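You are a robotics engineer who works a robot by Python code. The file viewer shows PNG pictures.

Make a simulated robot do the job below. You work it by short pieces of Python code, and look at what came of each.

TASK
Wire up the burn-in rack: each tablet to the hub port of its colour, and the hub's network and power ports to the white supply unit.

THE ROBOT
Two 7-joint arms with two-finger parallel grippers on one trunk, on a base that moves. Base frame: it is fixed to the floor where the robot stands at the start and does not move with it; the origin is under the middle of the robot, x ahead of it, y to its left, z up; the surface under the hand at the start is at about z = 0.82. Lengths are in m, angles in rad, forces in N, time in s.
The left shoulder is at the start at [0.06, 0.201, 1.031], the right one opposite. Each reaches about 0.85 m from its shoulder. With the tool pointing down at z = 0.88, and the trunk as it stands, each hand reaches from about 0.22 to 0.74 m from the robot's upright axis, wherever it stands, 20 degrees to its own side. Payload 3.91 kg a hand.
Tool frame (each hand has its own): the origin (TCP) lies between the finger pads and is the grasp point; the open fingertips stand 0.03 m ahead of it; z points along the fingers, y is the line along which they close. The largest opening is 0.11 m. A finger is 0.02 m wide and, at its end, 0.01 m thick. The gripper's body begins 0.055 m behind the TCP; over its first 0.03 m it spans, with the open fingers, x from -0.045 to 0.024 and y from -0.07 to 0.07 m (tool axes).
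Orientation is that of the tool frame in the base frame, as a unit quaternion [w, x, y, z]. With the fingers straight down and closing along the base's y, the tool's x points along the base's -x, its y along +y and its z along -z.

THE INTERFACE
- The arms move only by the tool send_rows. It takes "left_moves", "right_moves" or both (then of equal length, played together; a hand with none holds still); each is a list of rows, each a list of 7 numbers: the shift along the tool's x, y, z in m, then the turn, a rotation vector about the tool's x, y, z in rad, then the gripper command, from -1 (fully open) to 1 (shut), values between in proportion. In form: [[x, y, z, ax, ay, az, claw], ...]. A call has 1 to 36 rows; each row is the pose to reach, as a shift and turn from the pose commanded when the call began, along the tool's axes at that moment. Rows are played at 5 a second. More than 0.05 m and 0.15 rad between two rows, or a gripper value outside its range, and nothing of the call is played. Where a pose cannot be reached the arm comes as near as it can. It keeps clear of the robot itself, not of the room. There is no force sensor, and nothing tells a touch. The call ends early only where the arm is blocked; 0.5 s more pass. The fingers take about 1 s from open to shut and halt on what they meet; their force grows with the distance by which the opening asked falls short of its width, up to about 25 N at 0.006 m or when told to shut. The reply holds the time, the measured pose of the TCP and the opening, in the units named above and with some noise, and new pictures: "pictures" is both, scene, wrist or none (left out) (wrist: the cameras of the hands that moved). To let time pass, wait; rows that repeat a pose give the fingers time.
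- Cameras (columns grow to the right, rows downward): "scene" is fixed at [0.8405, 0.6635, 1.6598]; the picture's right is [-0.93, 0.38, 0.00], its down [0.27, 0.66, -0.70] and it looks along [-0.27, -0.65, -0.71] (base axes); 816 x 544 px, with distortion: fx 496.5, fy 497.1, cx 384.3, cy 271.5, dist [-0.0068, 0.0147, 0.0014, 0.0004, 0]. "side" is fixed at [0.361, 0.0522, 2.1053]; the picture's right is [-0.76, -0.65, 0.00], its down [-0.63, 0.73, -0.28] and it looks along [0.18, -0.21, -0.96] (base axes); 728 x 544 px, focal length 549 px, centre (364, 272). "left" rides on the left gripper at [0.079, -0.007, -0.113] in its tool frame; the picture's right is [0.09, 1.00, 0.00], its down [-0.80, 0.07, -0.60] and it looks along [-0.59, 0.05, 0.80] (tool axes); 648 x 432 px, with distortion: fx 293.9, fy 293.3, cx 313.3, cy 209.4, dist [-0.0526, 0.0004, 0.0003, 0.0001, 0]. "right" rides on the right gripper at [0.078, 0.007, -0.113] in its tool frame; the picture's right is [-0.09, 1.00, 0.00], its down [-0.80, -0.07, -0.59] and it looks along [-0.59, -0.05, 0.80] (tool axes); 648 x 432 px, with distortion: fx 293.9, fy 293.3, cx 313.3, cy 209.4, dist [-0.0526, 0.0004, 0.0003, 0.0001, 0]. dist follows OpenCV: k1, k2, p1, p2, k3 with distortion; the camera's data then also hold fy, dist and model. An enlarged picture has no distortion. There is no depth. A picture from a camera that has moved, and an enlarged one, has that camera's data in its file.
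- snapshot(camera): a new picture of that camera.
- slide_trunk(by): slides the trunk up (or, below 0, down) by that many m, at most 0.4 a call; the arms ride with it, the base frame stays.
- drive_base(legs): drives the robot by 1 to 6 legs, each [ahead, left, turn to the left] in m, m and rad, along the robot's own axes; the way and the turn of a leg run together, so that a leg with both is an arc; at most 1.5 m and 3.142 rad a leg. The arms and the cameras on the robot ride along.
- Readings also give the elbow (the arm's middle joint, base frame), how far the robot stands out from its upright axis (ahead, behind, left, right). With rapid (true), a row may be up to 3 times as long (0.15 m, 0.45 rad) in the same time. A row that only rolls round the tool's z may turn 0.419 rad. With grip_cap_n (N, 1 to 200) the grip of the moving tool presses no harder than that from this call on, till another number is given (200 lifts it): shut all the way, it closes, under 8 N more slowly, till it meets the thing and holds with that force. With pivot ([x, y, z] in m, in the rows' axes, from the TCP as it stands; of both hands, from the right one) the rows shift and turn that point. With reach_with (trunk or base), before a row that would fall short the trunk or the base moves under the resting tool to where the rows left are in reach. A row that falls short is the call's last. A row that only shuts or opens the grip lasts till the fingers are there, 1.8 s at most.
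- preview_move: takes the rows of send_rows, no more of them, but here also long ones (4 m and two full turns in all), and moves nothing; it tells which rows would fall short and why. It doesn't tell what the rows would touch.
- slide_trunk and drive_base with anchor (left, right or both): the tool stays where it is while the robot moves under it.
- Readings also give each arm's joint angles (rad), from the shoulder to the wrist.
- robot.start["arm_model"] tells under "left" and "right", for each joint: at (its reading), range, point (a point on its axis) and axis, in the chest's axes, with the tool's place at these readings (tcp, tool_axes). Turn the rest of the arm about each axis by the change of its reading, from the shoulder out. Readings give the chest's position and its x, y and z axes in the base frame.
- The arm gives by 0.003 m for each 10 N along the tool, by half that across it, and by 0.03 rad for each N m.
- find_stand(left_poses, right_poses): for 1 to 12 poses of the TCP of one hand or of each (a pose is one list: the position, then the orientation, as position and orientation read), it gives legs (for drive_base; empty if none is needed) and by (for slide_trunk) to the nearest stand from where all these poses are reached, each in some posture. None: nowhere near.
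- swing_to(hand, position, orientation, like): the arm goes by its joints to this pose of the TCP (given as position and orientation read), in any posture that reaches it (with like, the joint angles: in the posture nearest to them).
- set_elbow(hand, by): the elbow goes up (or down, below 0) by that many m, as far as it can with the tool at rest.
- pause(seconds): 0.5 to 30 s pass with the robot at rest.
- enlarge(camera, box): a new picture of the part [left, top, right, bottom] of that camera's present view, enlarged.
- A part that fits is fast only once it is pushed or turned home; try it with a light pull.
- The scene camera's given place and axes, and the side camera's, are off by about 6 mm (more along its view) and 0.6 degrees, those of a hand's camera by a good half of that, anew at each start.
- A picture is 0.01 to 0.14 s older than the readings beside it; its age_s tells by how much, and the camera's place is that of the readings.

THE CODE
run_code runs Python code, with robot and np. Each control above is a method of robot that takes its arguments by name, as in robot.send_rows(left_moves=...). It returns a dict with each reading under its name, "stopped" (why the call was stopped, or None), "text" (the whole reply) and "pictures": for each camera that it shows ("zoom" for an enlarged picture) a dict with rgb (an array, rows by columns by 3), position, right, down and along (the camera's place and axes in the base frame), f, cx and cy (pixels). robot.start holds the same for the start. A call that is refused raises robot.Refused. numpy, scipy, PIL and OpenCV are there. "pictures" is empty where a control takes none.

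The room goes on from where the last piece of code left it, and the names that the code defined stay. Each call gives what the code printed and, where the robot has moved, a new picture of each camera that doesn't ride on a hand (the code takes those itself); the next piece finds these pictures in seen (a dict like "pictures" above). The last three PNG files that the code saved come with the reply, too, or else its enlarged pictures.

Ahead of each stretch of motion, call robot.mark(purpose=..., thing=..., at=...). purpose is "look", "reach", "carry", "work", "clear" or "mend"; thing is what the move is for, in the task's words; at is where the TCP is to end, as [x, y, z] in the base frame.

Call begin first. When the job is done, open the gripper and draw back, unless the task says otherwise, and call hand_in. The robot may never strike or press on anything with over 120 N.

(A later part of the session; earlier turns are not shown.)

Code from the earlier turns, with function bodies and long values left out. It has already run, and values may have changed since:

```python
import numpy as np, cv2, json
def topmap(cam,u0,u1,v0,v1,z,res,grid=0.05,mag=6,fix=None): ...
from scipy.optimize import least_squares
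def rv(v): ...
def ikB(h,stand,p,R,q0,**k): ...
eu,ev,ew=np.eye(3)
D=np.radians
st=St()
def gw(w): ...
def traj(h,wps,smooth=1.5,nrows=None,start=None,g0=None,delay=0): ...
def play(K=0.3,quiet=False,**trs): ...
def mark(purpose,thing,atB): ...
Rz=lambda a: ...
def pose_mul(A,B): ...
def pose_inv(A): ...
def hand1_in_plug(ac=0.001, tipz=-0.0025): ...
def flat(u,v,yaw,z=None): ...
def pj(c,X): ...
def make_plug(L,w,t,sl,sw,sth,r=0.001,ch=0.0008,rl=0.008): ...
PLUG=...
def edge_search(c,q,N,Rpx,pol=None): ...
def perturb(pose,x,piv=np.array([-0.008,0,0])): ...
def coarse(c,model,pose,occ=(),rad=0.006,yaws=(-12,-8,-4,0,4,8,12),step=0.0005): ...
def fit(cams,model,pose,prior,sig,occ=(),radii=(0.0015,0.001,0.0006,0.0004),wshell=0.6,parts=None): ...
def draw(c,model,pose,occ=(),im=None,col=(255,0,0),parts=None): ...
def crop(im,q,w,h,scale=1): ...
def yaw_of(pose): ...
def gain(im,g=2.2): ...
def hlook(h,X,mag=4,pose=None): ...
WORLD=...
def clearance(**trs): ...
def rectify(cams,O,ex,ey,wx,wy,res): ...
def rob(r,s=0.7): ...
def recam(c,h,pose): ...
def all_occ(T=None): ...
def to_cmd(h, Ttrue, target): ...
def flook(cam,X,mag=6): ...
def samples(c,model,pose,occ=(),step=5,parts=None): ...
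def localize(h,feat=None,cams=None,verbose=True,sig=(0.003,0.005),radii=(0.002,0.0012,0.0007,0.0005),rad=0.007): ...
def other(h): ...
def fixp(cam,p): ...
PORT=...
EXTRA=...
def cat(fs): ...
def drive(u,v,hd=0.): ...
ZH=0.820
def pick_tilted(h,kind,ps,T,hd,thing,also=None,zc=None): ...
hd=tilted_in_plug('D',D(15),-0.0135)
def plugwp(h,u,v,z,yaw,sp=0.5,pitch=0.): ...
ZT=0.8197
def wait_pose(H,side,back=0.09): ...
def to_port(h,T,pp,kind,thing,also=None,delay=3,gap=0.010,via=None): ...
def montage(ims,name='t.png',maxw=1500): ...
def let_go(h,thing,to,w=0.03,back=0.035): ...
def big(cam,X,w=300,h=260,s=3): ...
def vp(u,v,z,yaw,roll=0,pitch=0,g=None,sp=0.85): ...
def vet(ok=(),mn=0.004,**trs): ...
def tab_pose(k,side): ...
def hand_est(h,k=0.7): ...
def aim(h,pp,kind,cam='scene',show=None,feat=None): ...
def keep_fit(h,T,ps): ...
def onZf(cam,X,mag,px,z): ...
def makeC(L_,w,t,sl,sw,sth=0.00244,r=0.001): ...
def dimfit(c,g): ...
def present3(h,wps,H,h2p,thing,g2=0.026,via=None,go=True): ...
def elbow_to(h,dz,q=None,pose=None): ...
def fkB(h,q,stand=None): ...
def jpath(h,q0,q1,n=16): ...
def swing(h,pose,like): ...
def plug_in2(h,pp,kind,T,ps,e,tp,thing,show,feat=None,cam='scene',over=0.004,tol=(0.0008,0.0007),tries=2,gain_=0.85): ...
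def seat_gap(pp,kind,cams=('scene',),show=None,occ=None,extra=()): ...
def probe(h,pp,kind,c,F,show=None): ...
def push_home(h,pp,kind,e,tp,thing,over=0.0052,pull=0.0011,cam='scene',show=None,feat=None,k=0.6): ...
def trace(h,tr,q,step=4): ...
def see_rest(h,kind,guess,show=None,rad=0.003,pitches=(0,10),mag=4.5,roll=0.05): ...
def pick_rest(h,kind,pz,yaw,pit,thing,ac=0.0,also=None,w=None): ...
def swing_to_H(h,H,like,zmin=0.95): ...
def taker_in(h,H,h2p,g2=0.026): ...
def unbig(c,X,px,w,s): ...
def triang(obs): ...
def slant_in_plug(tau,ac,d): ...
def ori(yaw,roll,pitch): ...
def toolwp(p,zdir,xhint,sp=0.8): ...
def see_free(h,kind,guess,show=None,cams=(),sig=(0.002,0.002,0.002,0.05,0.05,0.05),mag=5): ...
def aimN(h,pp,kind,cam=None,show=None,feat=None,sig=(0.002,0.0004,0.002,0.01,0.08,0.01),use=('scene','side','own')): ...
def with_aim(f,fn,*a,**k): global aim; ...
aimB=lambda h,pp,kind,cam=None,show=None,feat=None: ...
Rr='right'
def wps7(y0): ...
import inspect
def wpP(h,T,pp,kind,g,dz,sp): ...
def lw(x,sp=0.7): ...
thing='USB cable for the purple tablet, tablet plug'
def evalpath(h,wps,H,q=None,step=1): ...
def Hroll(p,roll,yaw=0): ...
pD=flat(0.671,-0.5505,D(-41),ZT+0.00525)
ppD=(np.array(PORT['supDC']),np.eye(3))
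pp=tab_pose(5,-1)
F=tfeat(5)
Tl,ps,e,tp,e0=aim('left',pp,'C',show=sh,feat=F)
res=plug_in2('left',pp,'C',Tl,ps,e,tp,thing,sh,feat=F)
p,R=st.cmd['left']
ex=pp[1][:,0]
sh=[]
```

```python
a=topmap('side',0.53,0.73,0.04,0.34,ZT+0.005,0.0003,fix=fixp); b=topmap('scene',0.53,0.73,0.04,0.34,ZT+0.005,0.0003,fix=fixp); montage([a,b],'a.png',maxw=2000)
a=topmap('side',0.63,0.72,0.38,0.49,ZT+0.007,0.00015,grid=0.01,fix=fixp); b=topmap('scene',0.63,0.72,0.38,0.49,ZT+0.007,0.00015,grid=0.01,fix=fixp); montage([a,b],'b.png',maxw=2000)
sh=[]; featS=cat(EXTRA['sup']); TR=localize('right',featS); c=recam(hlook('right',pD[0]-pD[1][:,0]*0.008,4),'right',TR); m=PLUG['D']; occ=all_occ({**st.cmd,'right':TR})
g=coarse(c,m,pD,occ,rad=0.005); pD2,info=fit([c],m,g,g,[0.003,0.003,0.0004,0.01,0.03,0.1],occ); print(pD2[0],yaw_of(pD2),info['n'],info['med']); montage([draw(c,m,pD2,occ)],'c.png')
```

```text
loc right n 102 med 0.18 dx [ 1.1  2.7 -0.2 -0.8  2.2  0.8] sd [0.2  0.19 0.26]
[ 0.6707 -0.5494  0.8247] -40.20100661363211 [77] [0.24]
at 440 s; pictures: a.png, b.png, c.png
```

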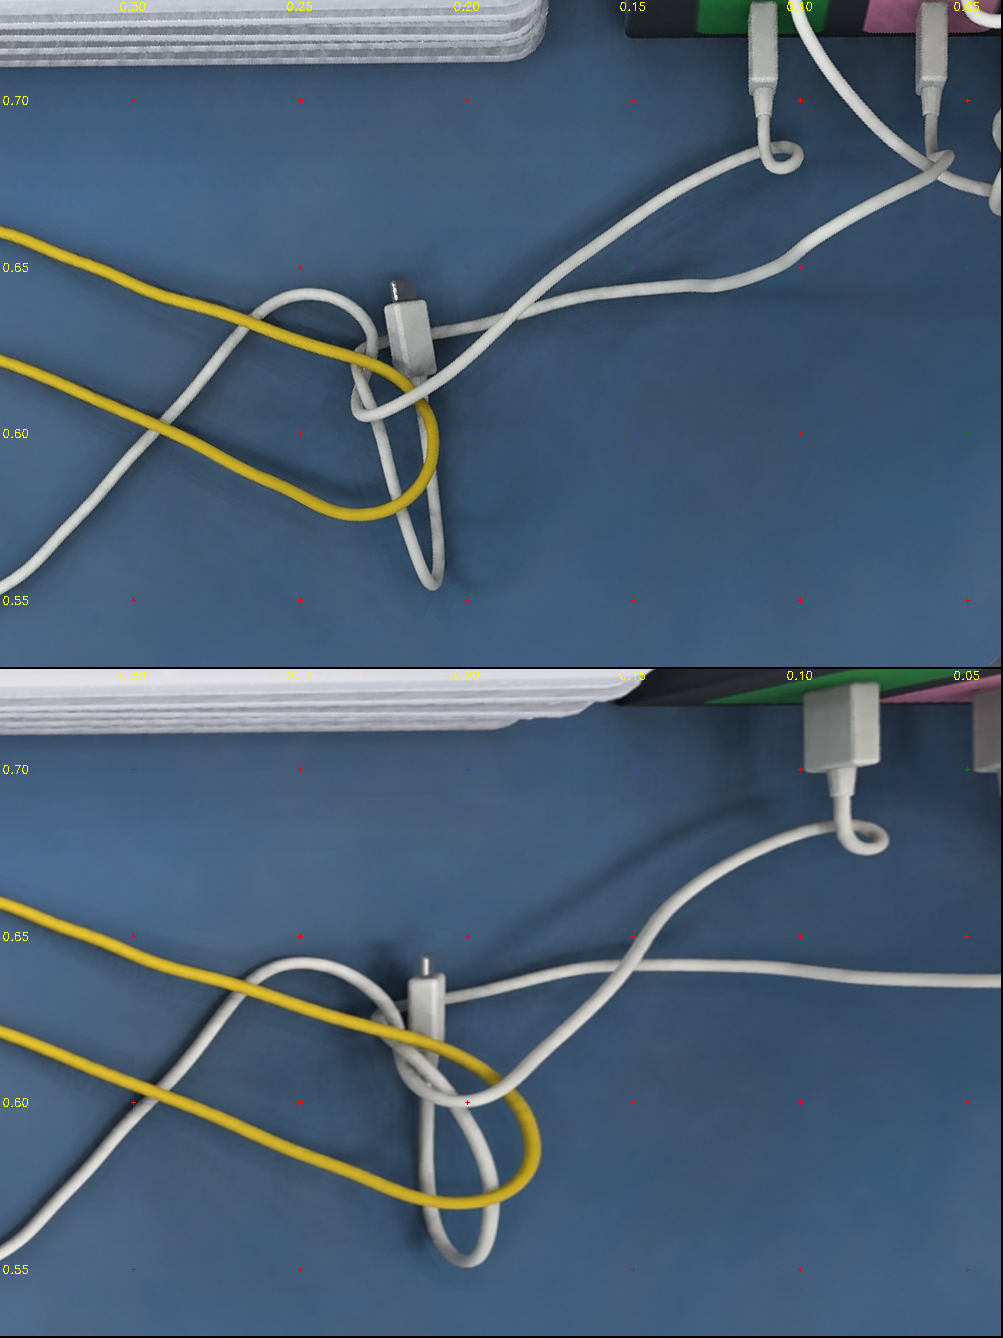

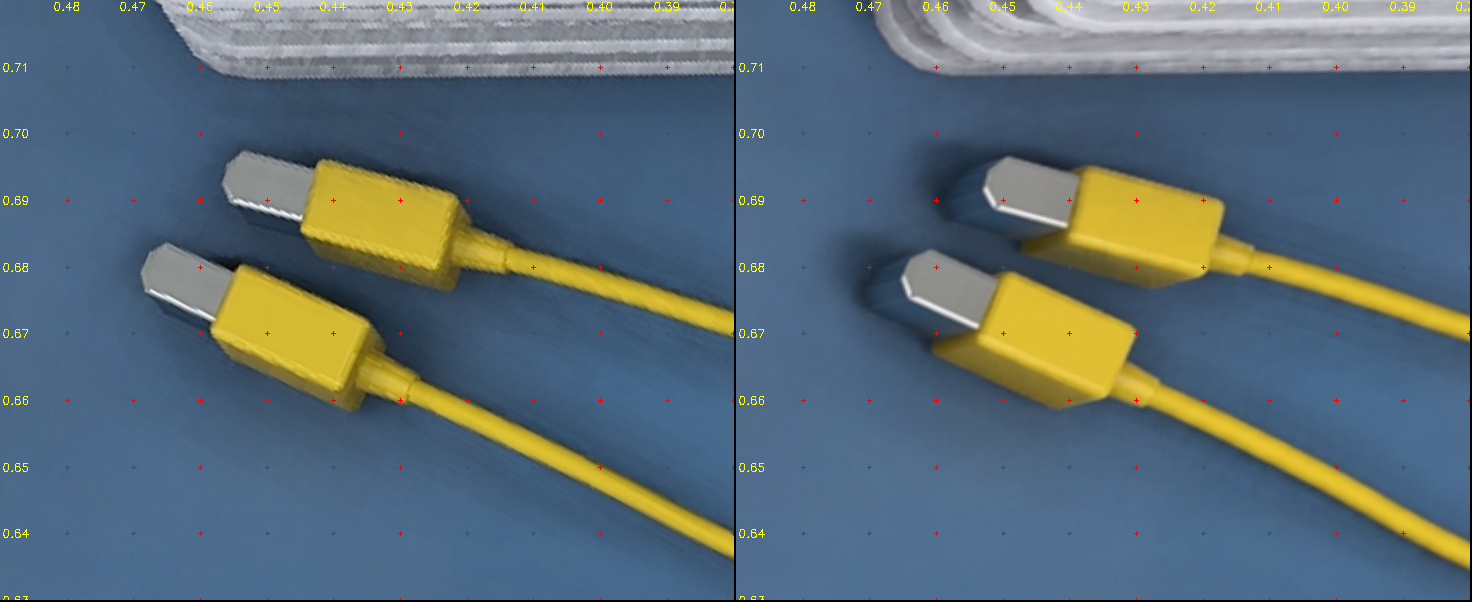

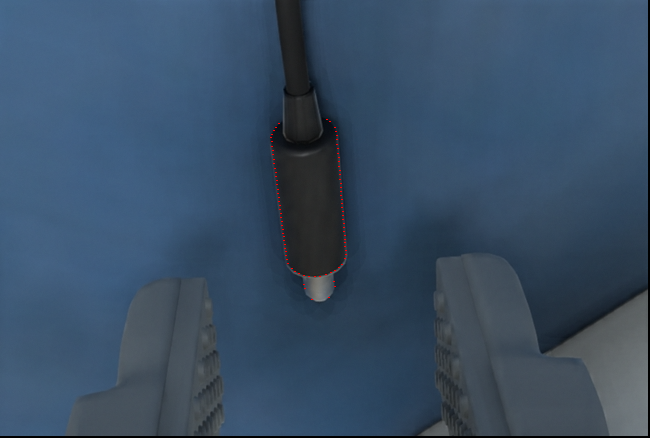

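```python
def makeE(L_=0.022,w=0.011,t=0.015,sl=0.013,sw=0.008,sth=0.0117,chx=0.0028,chy=0.0022,chz=0.0):
    m=make_plug(L_,w,t,sl,sw,sth,r=0.001)
    shell=np.array([[x,sy*hy,sz*hz] for x,hy,hz in [(0,sw/2,sth/2),(sl-chx,sw/2,sth/2),(sl,sw/2-chy,sth/2-chz)] for sy in (-1,1) for sz in (-1,1)])
    m['parts']=[m['parts'][0],('shell',shell)]; m['pol']=0; m['minlen']=3; return m
def dimfitE(camsets,poses,x0,free,radii=(0.0012,0.0008,0.0005,0.0004),sigp=[0.003,0.003,2e-4,0.01,0.01,0.1]):
    x=np.array(x0,float); poses=list(poses)
    for Rm in radii:
        m=makeE(*x); data=[]
        for j,(cs,ps) in enumerate(zip(camsets,poses)):
            for c in cs:
                X,N,nm=samples(c,m,ps,all_occ()); q=pj(c,X@ps[1].T+ps[0]); sc=c['f']/np.linalg.norm(ps[0]-c['C']); t,mg=edge_search(c,q,N,max(2,Rm*sc)); data.append((j,c,X,N,q+N*t[:,None],np.minimum(1,mg/8),nm=='body'))
        xa=x.copy()
        def res(y):
            d=xa.copy(); d[free]=y[:len(free)]; out=[]
            P=[perturb(poses[j],y[len(free)+6*j:len(free)+6*j+6]) for j in range(len(poses))]
            for j,c,X,N,Q,w,b in data:
                Y=X.copy(); Y[b]*=d[:3]/xa[:3]; Y[~b]*=d[3:6]/xa[3:6]; out.append(rob(((pj(c,Y@P[j][1].T+P[j][0])-Q)*N).sum(1)*w))
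            for j in range(len(poses)):
                out.append(np.r_[y[len(free)+6*j:len(free)+6*j+6]/np.array([0.003,0.003,0.003,0.03,0.03,0.1])])
                if sigp: out.append([(P[j][0][2]-ZT-d[2]/2)/sigp[2]])
            return np.concatenate(out)
        s=least_squares(res,np.r_[x[free],np.zeros(6*len(poses))],x_scale=1e-3); x[free]=s.x[:len(free)]
        poses=[perturb(poses[j],s.x[len(free)+6*j:len(free)+6*j+6]) for j in range(len(poses))]
    return x,poses,np.median(np.abs(s.fun))
x0=[0.022,0.011,0.015,0.013,0.008,0.0117,0.0028,0.0022,0.0]
gA=flat(0.6735,0.456,D(64),ZT+0.0075); gB=flat(0.6885,0.4435,D(76),ZT+0.0075)
cs=[[flook(k,g[0]) for k in ('side','scene')] for g in (gA,gB)]
for C_ in cs:
    for c in C_: c['step']=2
xE,(EA,EB),md=dimfitE(cs,[gA,gB],x0,[0,1,2,3,4,5]); print(np.round(xE*1e3,2),md); mE=makeE(*xE)
for p_ in (EA,EB): print(p_[0],yaw_of(p_),np.round(np.degrees([np.arcsin(p_[1][2,0]),np.arcsin(p_[1][2,1])]),1))
montage([crop(draw(c,mE,EB,im=draw(c,mE,EA)),pj(c,(EA[0]+EB[0])/2-EA[1][:,0]*0.005)[0],220,220,3) for c in cs[0]])
```

```text
[21.64 11.7  13.52 13.19  8.23 10.86  2.8   2.2   0.  ] 0.24173654303738668
[0.6736 0.4551 0.8263] 65.60913998032883 [-0.1  0.7]
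[0.6889 0.4425 0.8264] 74.7981788718356 [-0.5  0.5]
at 440 s; pictures: t.png
```

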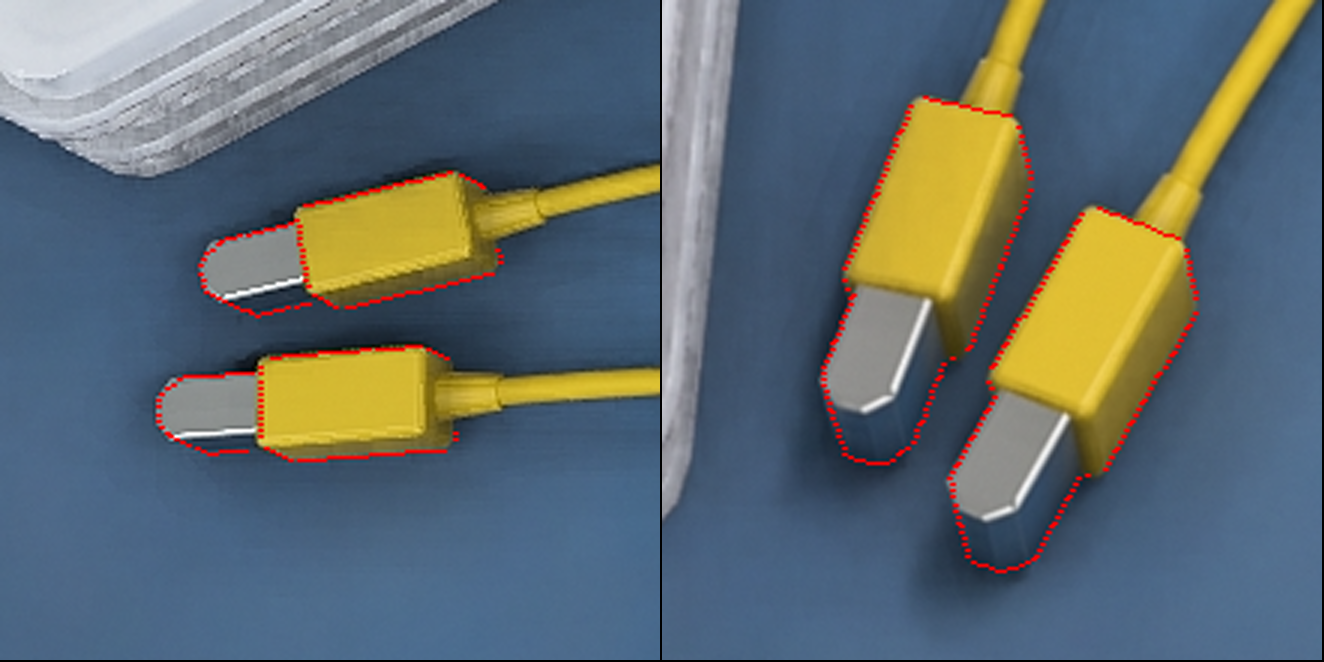

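```python
PLUG['E']=makeE(0.0217,0.0117,0.0137,0.0131,0.0082,0.0113)
stE=pose_mul((EA[0],Rz(yaw_of(EA))),hand1_in_plug(0.022,-0.003)); pgE=(stE[0]+[0,0,0.04],stE[1])
p,R=st.cmd['left']
wl=[vp(0.615,0.0,1.02,10,0,-20),vp(0.63,0.27,0.95,45,0,-8),(pgE[0]+[-0.012,-0.04,0.015],pgE[1],gw(0.018),0.8),(pgE[0],pgE[1],None,0.6)]
tl=traj('left',[(p-R[:,2]*0.04,R,None,0.8)]+wl,g0=gw(0.026)); print(vet(left=tl)); trace('left',tl,st.q['left'],4)
gE=pose_mul((EA[0],Rz(yaw_of(EA))),hand1_in_plug(-0.002,-0.003))
print(clearance(left=[(stE[0],stE[1],gw(0.018)),(gE[0],gE[1],gw(0.018))]))
```

```text
{'left': (23, 0.1398, 0.01, 0.34, array([ 0.61,  1.17,  0.16,  0.04, -0.48,  1.92,  0.37]))} {'l:tablets': (0.0026, 0), 'l:trays': (0.0, 21)} {'left': {}} left hand would fall short: row 22, 23 (row 22: joint 4 at its end (1 is at the shoulder); short by 0.005 m and 0.0 rad; the last pose is in reach with the trunk moved by 0.05 m; with reach_with the robot looks for a place from which the rows are in reach)
False
   0 [-0.23  0.62  0.57  1.43 -1.02  1.15  1.02] [0.4 0.1 1.2] 0.0
   4 [-0.06  0.34  0.62  1.56 -0.78  1.28  0.91] [0.32 0.15 1.23] 0.0
   8 [ 0.19  0.18  0.53  1.6  -0.61  1.3   0.77] [0.27 0.18 1.24] 0.0
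   12 [ 0.4   0.24  0.37  1.46 -0.55  1.31  0.69] [0.28 0.19 1.23] 0.0
   16 [ 0.56  0.47  0.27  1.11 -0.5   1.4   0.64] [0.34 0.23 1.19] 0.0
   20 [ 0.63  0.89  0.2   0.39 -0.46  1.67  0.53] [0.42 0.27 1.08] 0.0
   22 [ 0.61  1.17  0.16  0.04 -0.48  1.92  0.37] [0.46 0.26 0.99] 0.14
{'l:table': (0.0034, 0), 'l:trays': (0.0, 0)}
at 440 s; pictures: scene, side
```

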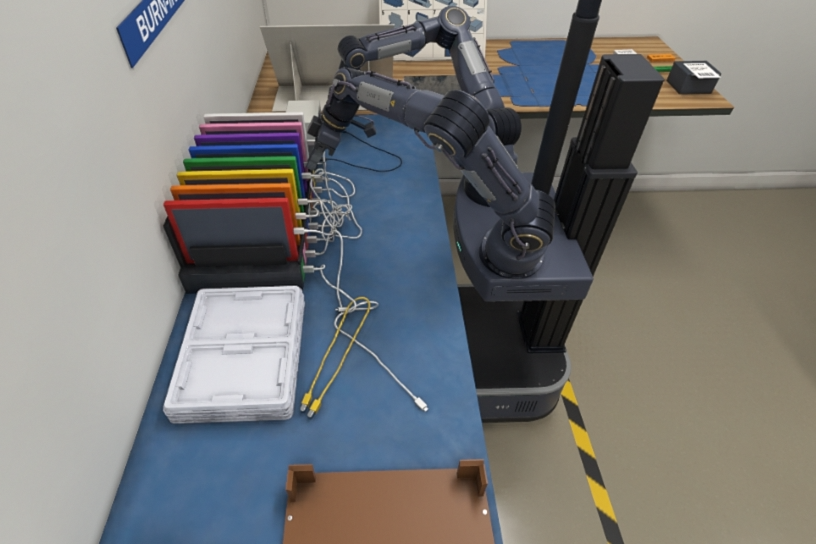

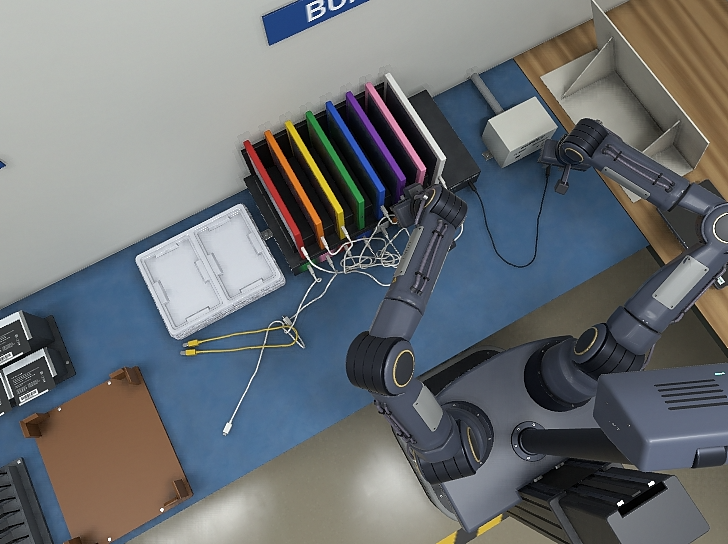

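```python
WORLD['trays']=([0.707,0.18,0.8],[0.95,0.465,0.87])
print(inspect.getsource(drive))
DV=0.168
pre=(pgE[0]+[-0.03,-DV-0.015,0.045],pgE[1])
wl=[vp(0.615,0.0,1.02,10,0,-20),(pre[0]+[-0.02,-0.1,0.03],Rz(-20)@pre[1],gw(0.018),0.85),(pre[0],pre[1],None,0.7)]
p,R=st.cmd['left']; tl0=traj('left',[(p-R[:,2]*0.04,R,None,0.8)]+wl,g0=gw(0.026)); assert vet(left=tl0)
tl=let_go('left',thing,wl,w=0.026,back=0.04)
thing='power cable, free plug'
im=pick_tilted('right','D',pD2,TR,hd,thing,also=tl); sh=[im]; print(seat_gap(pp,'C',show=sh)); montage(sh); print(st.q)
```

```text
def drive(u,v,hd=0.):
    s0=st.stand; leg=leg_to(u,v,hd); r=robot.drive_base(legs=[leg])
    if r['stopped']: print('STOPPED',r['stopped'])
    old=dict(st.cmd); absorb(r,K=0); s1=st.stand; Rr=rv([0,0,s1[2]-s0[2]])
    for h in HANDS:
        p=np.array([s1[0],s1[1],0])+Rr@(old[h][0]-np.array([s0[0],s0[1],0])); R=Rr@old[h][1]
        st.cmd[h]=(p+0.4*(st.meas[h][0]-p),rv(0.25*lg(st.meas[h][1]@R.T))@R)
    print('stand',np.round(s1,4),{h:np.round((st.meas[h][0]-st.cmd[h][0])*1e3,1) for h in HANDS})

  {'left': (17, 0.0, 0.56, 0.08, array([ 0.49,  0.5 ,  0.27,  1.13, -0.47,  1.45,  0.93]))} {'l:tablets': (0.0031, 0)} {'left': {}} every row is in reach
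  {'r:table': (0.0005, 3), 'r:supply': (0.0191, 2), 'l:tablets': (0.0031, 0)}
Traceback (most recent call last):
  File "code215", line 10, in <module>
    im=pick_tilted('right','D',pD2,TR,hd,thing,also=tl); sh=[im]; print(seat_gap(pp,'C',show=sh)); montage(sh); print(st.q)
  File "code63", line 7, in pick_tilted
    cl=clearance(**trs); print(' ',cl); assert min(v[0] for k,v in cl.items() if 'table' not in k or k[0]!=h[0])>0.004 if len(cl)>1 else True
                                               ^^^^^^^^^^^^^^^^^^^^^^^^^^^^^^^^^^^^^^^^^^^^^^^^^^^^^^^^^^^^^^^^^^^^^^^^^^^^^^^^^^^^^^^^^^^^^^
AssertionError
at 441 s; pictures: scene, side
```

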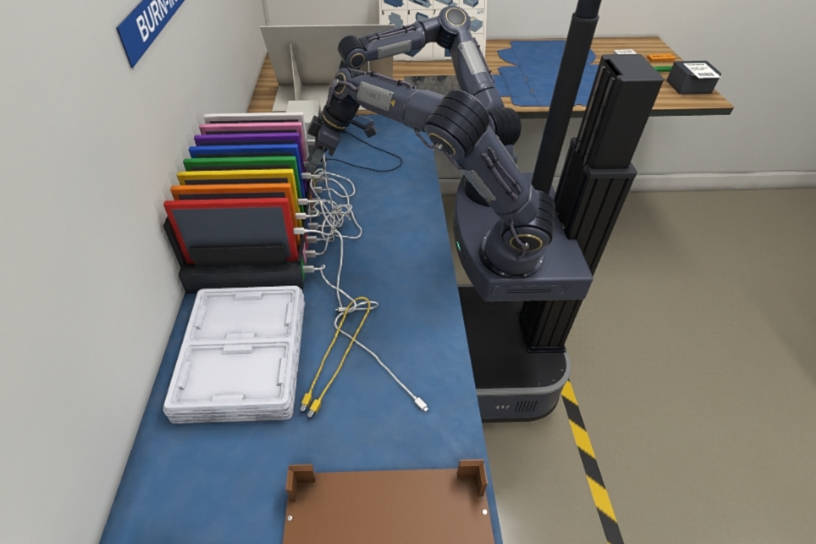

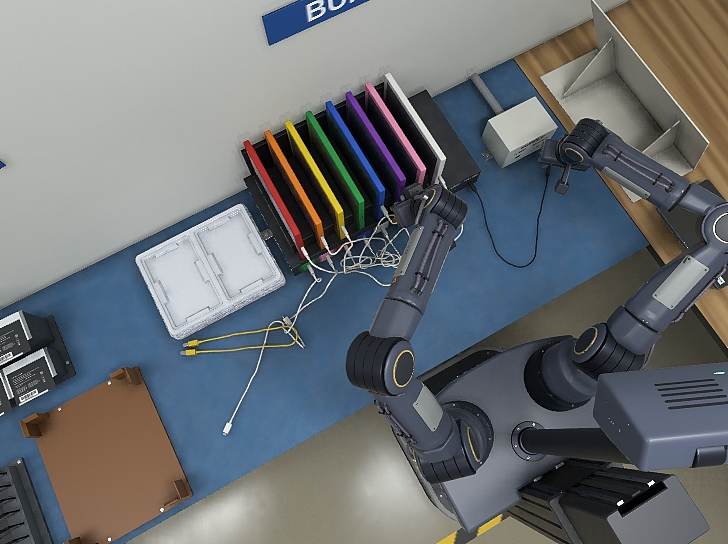

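```python
def pick_tilted(h,kind,ps,T,hd,thing,also=None,zc=None):
    m=PLUG[kind]; PLW=(np.r_[ps[0][:2],zc or ZH+m['t']/2],rv([0,0,D(yaw_of(ps))])); pk=to_cmd(h,T,pose_mul(PLW,hd)); pk=(pk[0]-[0,0,0.0004],pk[1])
    trs={h:traj(h,[(pk[0]+[0,0,0.02],pk[1],None,0.6),(pk[0],pk[1],None,0.3)])}
    if also: trs[other(h)]=also
    cl=clearance(**trs); print(' ',cl); assert all(v[0]>0.004 or v[1]==0 or k==h[0]+':table' for k,v in cl.items())
    mark('reach',thing,pk[0]); play(K=0,quiet=True,**trs)
    nom=pose_inv(hd); g=pose_mul(st.cmd[h],nom); occ=all_occ(); c=hlook(h,g[0]-g[1][:,0]*0.008,5.5)
    g2=coarse(c,m,g,occ,rad=0.003,yaws=(0,)); p2,info=fit([c],m,g2,g,[0.002,0.002,0.0005,0.02,0.02,0.05],occ,parts=['body'] if kind=='D' else None)
    d=pose_mul(pose_inv(g),p2)[0]; print('  before closing, off by',np.round(d*1e3,1),info['n'],info['med'])
    if abs(d[0])>0.0025 or abs(d[1])>0.003: montage([draw(c,m,p2,occ)]); raise RuntimeError('plug not where expected')
    p,R=st.cmd[h]; play(K=0,quiet=True,**{h:[(p,R,1.0)]})
    rel=pose_mul(pose_inv(st.cmd[h]),p2)[0]; st.held[h]=(np.array([rel[0],0,rel[2]]),nom[1]); print('  width',st.w[h],'held',st.held[h][0]*1e3)
    g=pose_mul(st.cmd[h],st.held[h]); c=hlook(h,g[0]-g[1][:,0]*0.008,5.5); return crop(draw(c,m,g,all_occ()),[324,216],360,432)
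im=pick_tilted('right','D',pD2,TR,hd,thing,also=tl); sh=[im]; print(seat_gap(pp,'C',show=sh)); montage(sh); print(st.q)
```

```text
{'r:table': (0.0005, 3), 'r:supply': (0.0191, 2), 'l:tablets': (0.0031, 0)}
  before closing, off by [0.3 0.8 0.2] [96] [0.15]
  width 0.0097 held [-13.3407   0.      31.4373]
(array([-0.5 ,  0.24,  0.21]), array([-2.,  1., -7.]), [84], [0.5])
{'left': array([ 0.475,  0.492,  0.244,  1.138, -0.459,  1.442,  0.918]), 'right': array([ 1.037,  0.761,  1.246,  1.618, -1.312,  1.323,  1.141])}
at 446 s; pictures: scene, side, t.png
```

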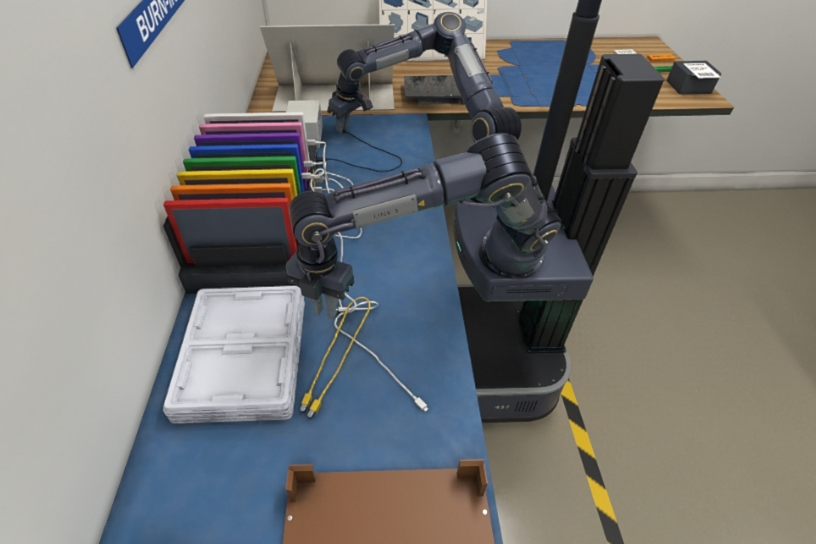

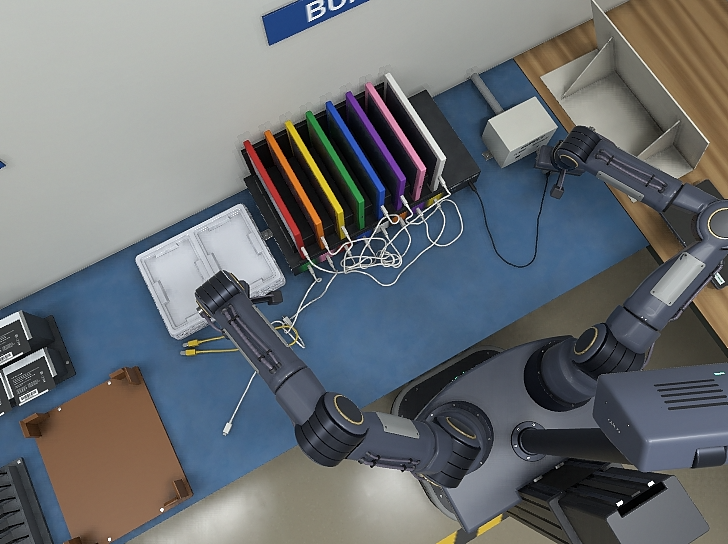

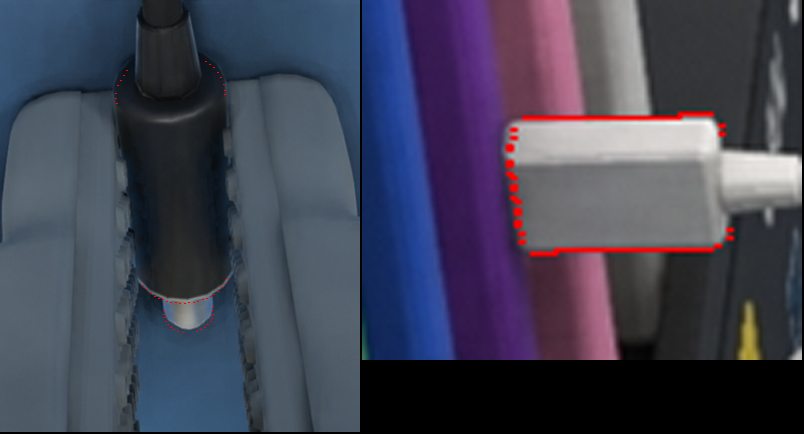

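```python
g=pose_mul(st.cmd['right'],st.held['right'])
to_port('right',TR if False else (st.cmd['right'][0]+np.array([0.0008,0.002,0]),st.cmd['right'][1]),ppD,'D',thing,delay=0,gap=0.012,via=[plugwp(Rr,g[0][0]-0.002,g[0][1]+0.001,0.838,-38,0.4),plugwp(Rr,0.672,-0.545,0.851,-12,0.7)])
sh=[]; Tr_,ps,e,tp,e0=aim('right',ppD,'D',show=sh,feat=featS); montage(sh)
```

```text
{'right': (12, np.float64(0.65), np.float64(0.1))} {'r:table': (0.0068, 0), 'r:supply': (0.0174, 11)}
 loc right n 9 med 0.17 dx [-3.8 -2.9 -6.4  1.4  3.1  1.7] sd [2.4  0.31 1.75]
 plug by hand mm [-25.57  -4.87  -6.47] by fit [-27.4   -4.89  -5.54] tip [-18.41  -4.91  -5.71] mrad [ 1. 18. -1.] [143, 4] [0.33, 0.27] 2.26
at 449 s; pictures: scene, side, t.png
```

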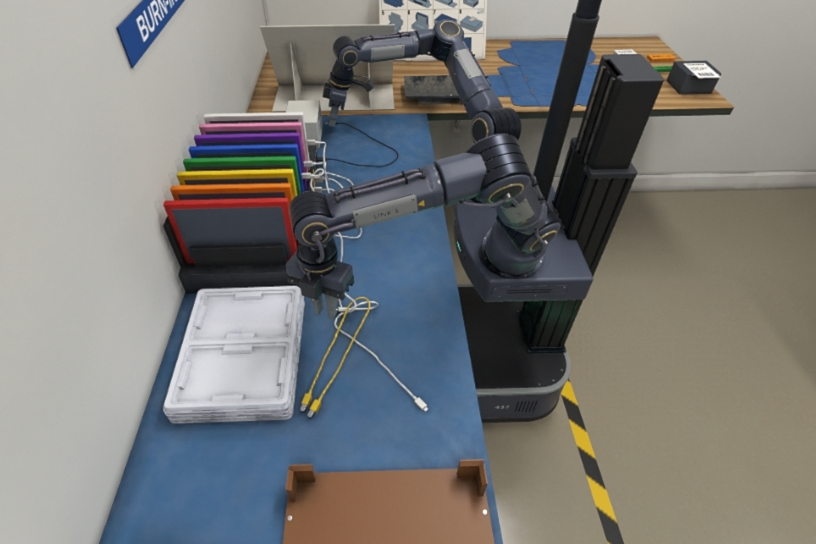

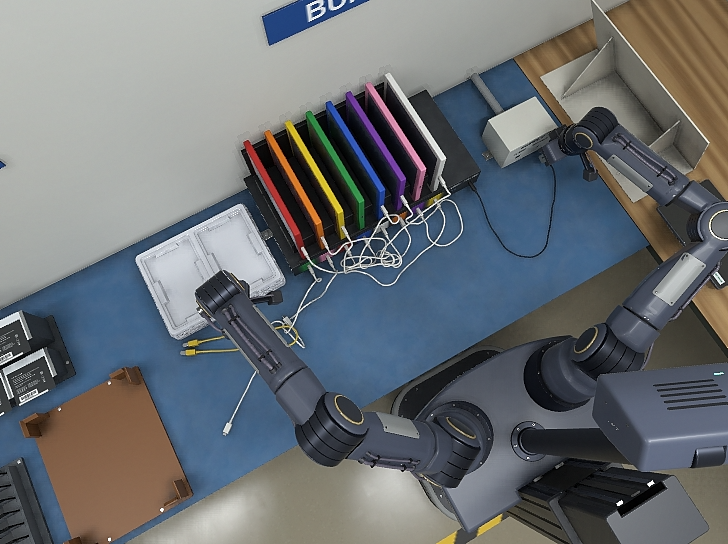

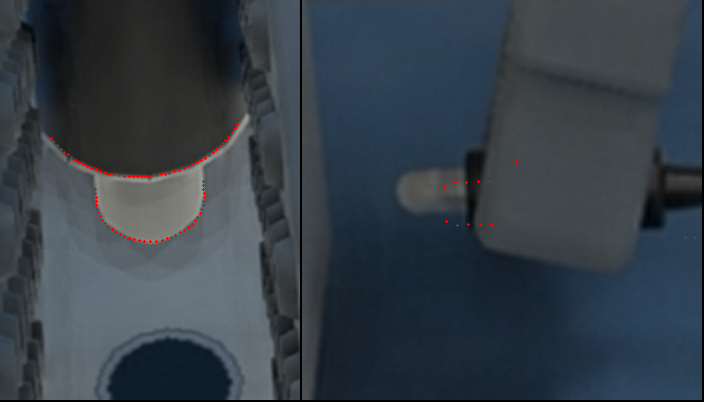

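```python
for f_ in EXTRA['sup']: print(len(f_[0]),np.round(f_[0].min(0),3),np.round(f_[0].max(0),3),set(f_[3]))
Th=hand_est('right'); c=recam(hlook('right',[0.723,-0.52,0.865],1.6),'right',Th); im=c['rgb'].copy()
for q in pj(c,featS[0]): cv2.circle(im,(int(q[0]),int(q[1])),1,(0,255,0),-1)
montage([gain(im,1.5),big('side',PORT['supDC'],200,150,3),big('scene',PORT['supDC'],200,150,3)],maxw=1900)
```

```text
160 [ 0.723 -0.56   0.869] [ 0.723 -0.466  0.879] {'text'}
22 [ 0.723 -0.488  0.845] [ 0.723 -0.475  0.854] {'port'}
20 [ 0.723 -0.544  0.847] [ 0.723 -0.538  0.853] {'port'}
at 449 s; pictures: t.png
```

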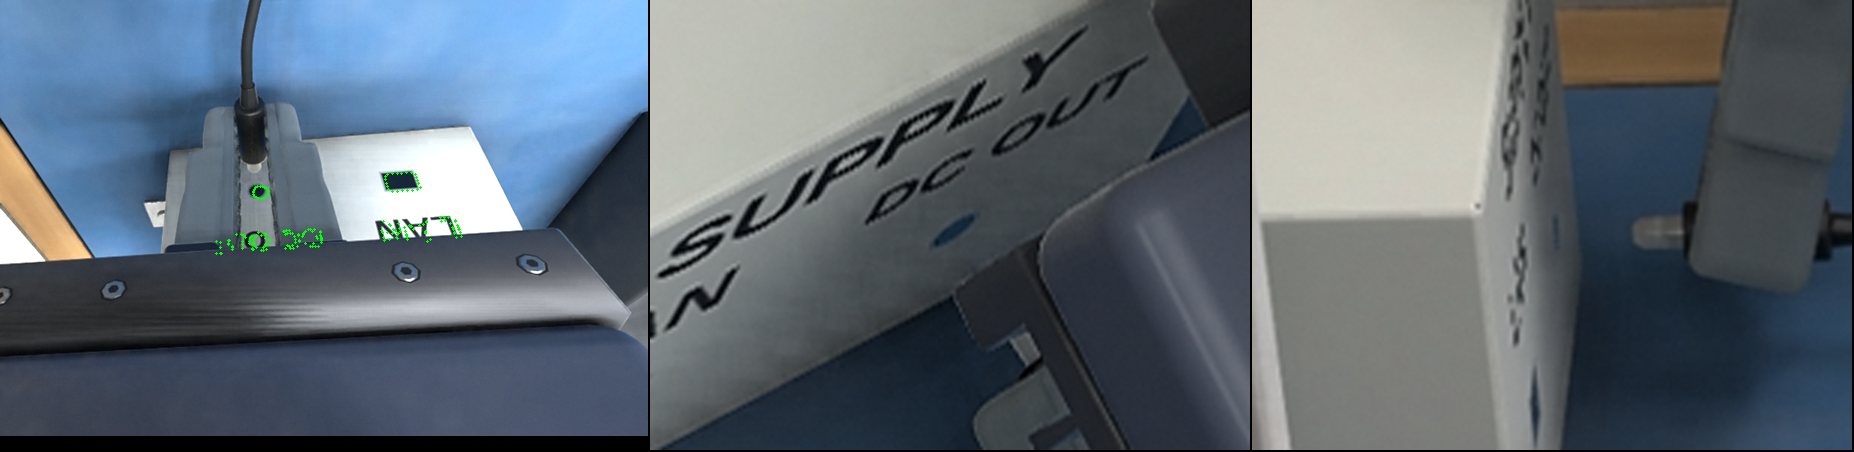

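```python
_loc=localize
def retag(f,t): return (f[0],f[1],f[2],[t]*len(f[0]))
FP=cat([retag(EXTRA['sup'][1],'x'),retag(EXTRA['sup'][2],'x')])
T1=localize('right',FP,rad=0.003)
cs=[recam(hlook('right',X,3),'right',T1) for X in ([0.723,-0.47,0.84],[0.723,-0.54,0.845])]
O=np.array([0.7232,-0.50,0.845]); im=rectify(cs,O,-ev,-ew,0.14,0.07,0.0001); im=np.array(im[0] if isinstance(im,(list,tuple)) else im).copy()
for X in FP[0]: cv2.circle(im,(int((O[1]-X[1]+0.07)/0.0001),int((O[2]-X[2]+0.035)/0.0001)),2,(0,255,0),-1)
montage([gain(im,1.5)]); print(im.shape)
```

```text
loc right n 35 med 0.34 dx [ 1.2  1.8 -1.2  3.5  4.5 -0.6] sd [0.35 0.16 0.32]
(700, 1400, 3)
at 449 s; pictures: t.png
```

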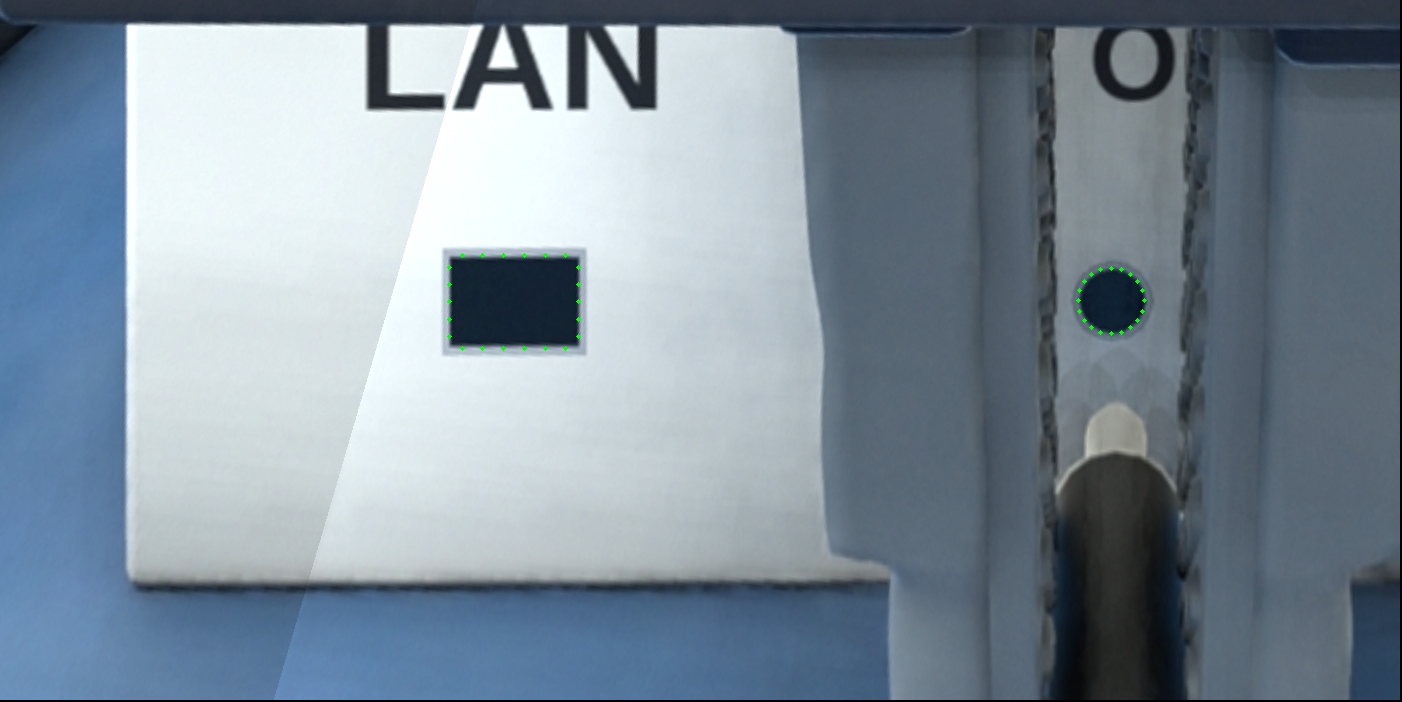

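```python
print(PORT['supLAN'])
def line_feat(P0,P1,O,n,tag='x'):
    X=np.array(P0)+np.linspace(0,1,n)[:,None]*(np.array(P1)-np.array(P0)); return X,np.tile(O,(n,1)).astype(float),np.ones(n,int),[tag]*n
def rect_feat(cen,w,h,n=8,tag='x'):
    c=np.array(cen); a=ev*w/2; b=ew*h/2; k=0.8
    return cat([line_feat(c+a-b*k,c+a+b*k,ev,n,tag),line_feat(c-a-b*k,c-a+b*k,-ev,n,tag),line_feat(c+b-a*k,c+b+a*k,ew,n,tag),line_feat(c-b-a*k,c-b+a*k,-ew,n,tag)])
uS=PORT['supDC'][0]; PORT['supLAN']=np.array([PORT['supLAN'][0],-0.4814,0.8499])
edgesS=[line_feat([uS,-0.4427,0.826],[uS,-0.4427,0.868],-ev,16),line_feat([uS,-0.447,0.822],[uS,-0.515,0.822],ew,20)]
FS=cat([rect_feat(PORT['supLAN'],0.0129,0.0089),retag(EXTRA['sup'][2],'x')]+edgesS)
sh=[]; Tr_,ps,e,tp,e0=aim('right',ppD,'D',show=sh,feat=FS); montage(sh)
```

```text
[ 0.7232 -0.4814  0.8498]
 loc right n 78 med 0.17 dx [ 1.3  1.9 -1.3  3.3  2.5 -2.6] sd [0.31 0.1  0.26]
 plug by hand mm [-20.51  -0.17  -1.37] by fit [-21.91  -0.16  -0.84] tip [-12.91  -0.21  -0.96] mrad [ 3. 14. -5.] [120, 13] [0.48, 0.73] 3.84
at 449 s; pictures: t.png
```

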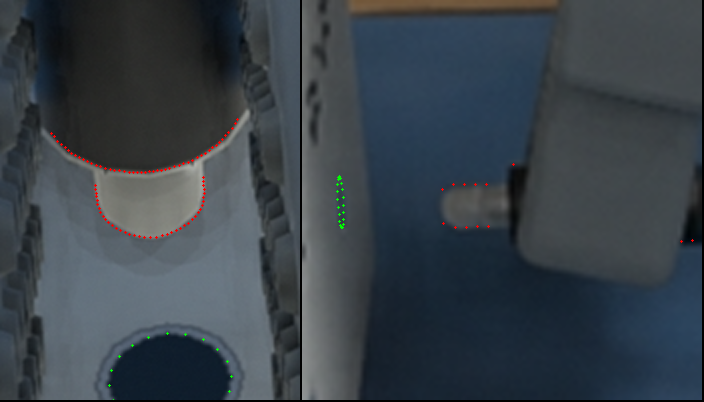

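```python
sh=[]; res=plug_in2('right',ppD,'D',Tr_,ps,e,tp,thing,sh,feat=FS); print(res); montage(sh)
for t,cmd,meas,r in st.log[-4:]: print(round(t,1),np.round((cmd['right'][0]-st.cmd['right'][0])*1e3,2),np.round((meas['right'][0]-st.cmd['right'][0])*1e3,2))
```

```text
loc right n 72 med 0.06 dx [ 1.2  1.3 -0.5  2.5  2.6 -1.7] sd [0.41 0.11 0.31]
 plug by hand mm [-11.31  -0.59   0.82] by fit [-11.25  -0.61   0.81] tip [-2.25 -0.65  0.7 ] mrad [ 3. 12. -4.] [120, 12] [0.41, 0.66] 3.46
 loc right n 127 med 0.13 dx [-3.4  1.3 -0.4  4.6 16.1 -3.1] sd [0.35 0.11 0.31]
 pushed: by hand [ 0.66 -0.2   0.28] width 0.0097
 loc right n 67 med 0.11 dx [ 3.   1.4 -0.7  3.8  1.9 -3.3] sd [0.43 0.14 0.37]
 plug by hand mm [ 0.73 -0.13  0.17] by fit [ 1.09 -0.11 -0.18] tip [10.09 -0.16 -0.23] mrad [ 4.  6. -6.] [21, 4] [0.5, 0.89] 3.95
seated True
True
449.0 [-20.87  -0.56  -0.4 ] [-20.73  -0.55  -2.31]
450.3 [-10.15  -0.39   0.42] [-8.86 -1.92  0.29]
451.7 [ 6.3  0.  -0. ] [ 3.25  0.55 -0.41]
452.2 [0. 0. 0.] [ 2.9   0.63 -0.81]
at 452 s; pictures: scene, side, t.png
```

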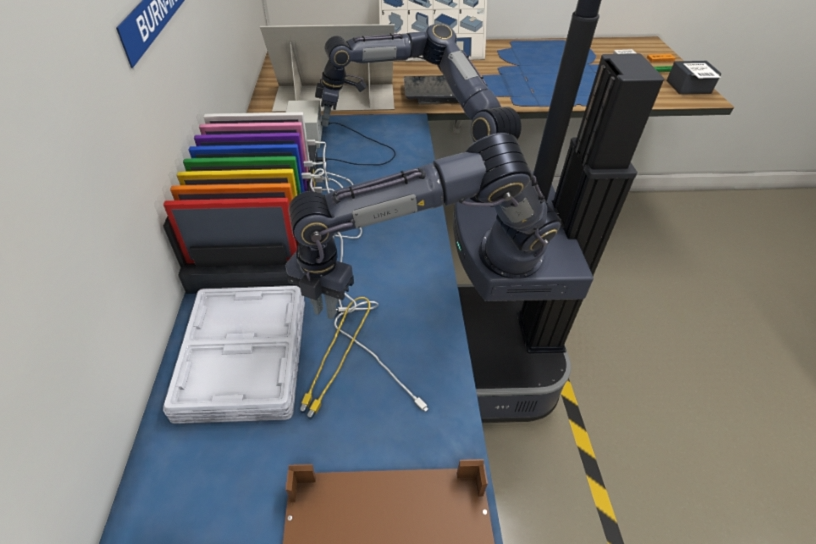

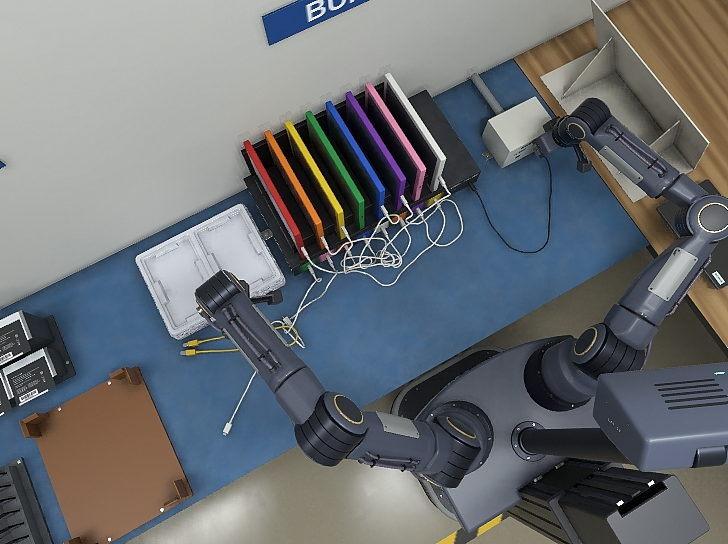

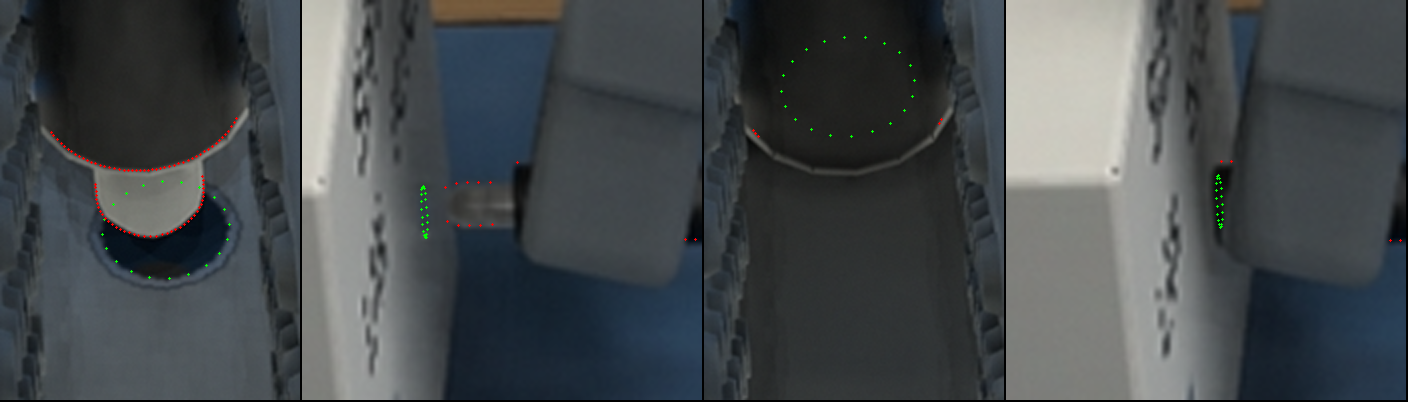

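```python
S2=(0.149,0.02,0.0,st.stand[3])
HE=Hroll([0.575,-0.01,0.965],-55)
wpE=wait_pose(HE,1,0.075); print(wpE[0])
p,R=st.cmd['right']; wr=[(p-R[:,2]*0.04+[-0.004,0,0],R,None,0.8),vp(0.60,-0.42,0.975,0,12,-22),(wpE[0]-[0,DV,0],wpE[1],gw(0.03),0.8)]
tr0=traj('right',wr,g0=gw(0.028)); print(vet(right=tr0)); qr=trace('right',tr0,st.q['right'],4)
# left from the new stand
st_save=st.stand; st.stand=S2
ql,e_,P=ikB('left',S2,gE[0],gE[1],st.q['left'],n=40); print('pick',np.round(ql,2),e_)
heldE=pose_inv(hand1_in_plug(-0.002,-0.003))
def pwE(u,v,z,yaw,roll=0,pitch=0,sp=0.8):
    w=pose_mul((np.array([u,v,z]),Rz(yaw)@rv([0,D(pitch),0])@rv([D(roll),0,0])),pose_inv(heldE)); return (w[0],w[1],None,sp)
w1=pose_mul(HE,pose_inv(heldE))
tl0=traj('left',[pwE(0.668,0.452,0.85,65,sp=0.4),pwE(0.58,0.40,0.90,50),pwE(0.53,0.22,0.93,20,-20),(w1[0],w1[1],None,0.7)],start=gE,g0=1.0); trace('left',tl0,ql,3)
st.stand=st_save
```

```text
[ 0.5062 -0.0574  1.0327]
  {'right': (15, 0.0, 0.36, 0.12, array([ 1.37,  0.46,  2.21,  2.13, -0.78,  0.85,  1.27]))} {'r:supply': (0.0001, 0)} {'right': {'card': (0.029, 0)}} every row is in reach
True
   0 [ 1.01  0.86  1.37  1.39 -1.25  1.39  0.29] [ 0.35 -0.63  1.06] 0.0
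   4 [ 1.21  0.69  1.64  1.63 -1.03  1.38  0.41] [ 0.29 -0.63  1.11] 0.0
   8 [ 1.38  0.61  1.97  1.87 -0.85  1.25  0.68] [ 0.25 -0.63  1.13] 0.0
   12 [ 1.37  0.52  2.16  2.08 -0.79  0.96  1.12] [ 0.24 -0.61  1.15] 0.0
   14 [ 1.37  0.46  2.21  2.13 -0.78  0.85  1.27] [ 0.24 -0.59  1.17] 0.0
pick [ 0.49  0.62  0.22  1.21 -0.49  1.24  0.97] 1.2151474673765184e-08
   0 [ 0.49  0.61  0.22  1.21 -0.49  1.25  0.97] [0.38 0.4  1.16] 0.0
   3 [ 0.5   0.41  0.27  1.42 -0.47  1.27  0.88] [0.33 0.39 1.2 ] 0.0
   6 [ 0.51  0.18  0.36  1.68 -0.36  1.22  0.7 ] [0.26 0.36 1.23] 0.0
   9 [ 0.5   0.05  0.45  1.86 -0.15  1.13  0.48] [0.22 0.35 1.25] 0.0
   12 [0.44 0.06 0.53 1.92 0.07 1.06 0.33] [0.22 0.34 1.25] 0.0
   15 [0.37 0.21 0.61 1.88 0.25 0.95 0.23] [0.27 0.36 1.23] 0.0
   18 [0.31 0.42 0.71 1.82 0.38 0.83 0.11] [0.34 0.37 1.21] 0.0
   19 [0.3  0.45 0.72 1.8  0.39 0.82 0.09] [0.35 0.37 1.2 ] 0.0
at 452 s; pictures: scene, side
```

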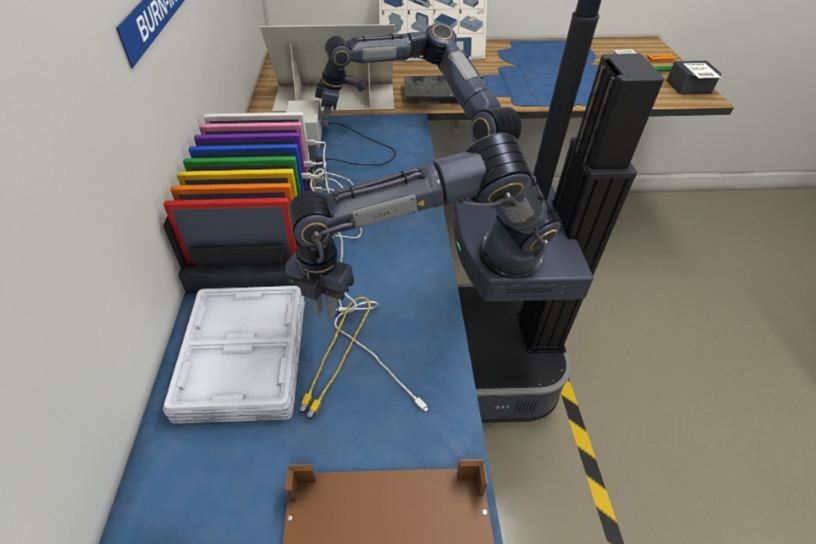

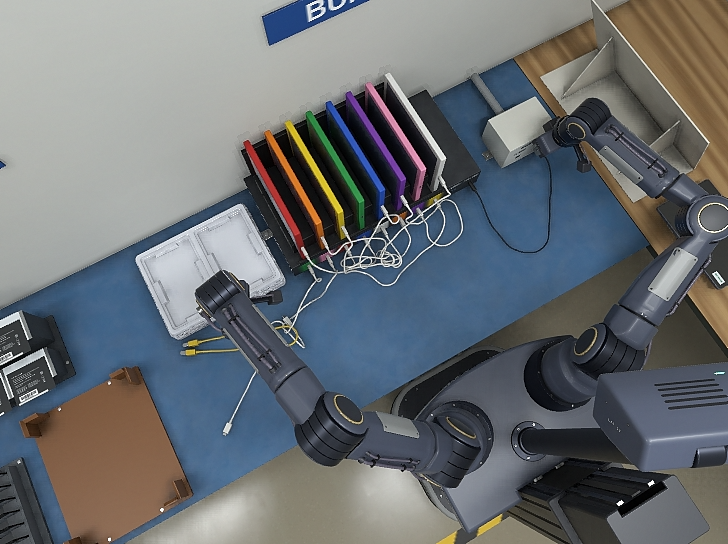

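```python
tr=let_go('right',thing,wr[1:],w=0.028,back=0.04)
tr=traj('right',wr); play(K=0.15,quiet=True,right=tr)
thing='network cable, plug for the supply unit'
mark('reach',thing,pre[0]+[0,DV,0]); drive(0.149,0.02,0.0)
sh=[]; print(seat_gap(ppD,'D',cams=('scene','side'),show=sh)); montage(sh)
print(st.cmd['left'][0],st.q)
```

```text
stand [ 0.1488  0.022  -0.0003  0.9315] {'left': array([ 0.4, -0.2,  1. ]), 'right': array([ 0.7,  0.5, -0.5])}
(array([-0.36, -0.15, -0.62]), array([-0., -2.,  2.]), [62, 74], [0.25, 0.25])
[0.6533 0.4627 0.939 ] {'left': array([ 0.473,  0.494,  0.244,  1.14 , -0.459,  1.44 ,  0.92 ]), 'right': array([ 1.356,  0.463,  2.203,  2.133, -0.789,  0.855,  1.271])}
at 458 s; pictures: scene, side, t.png
```

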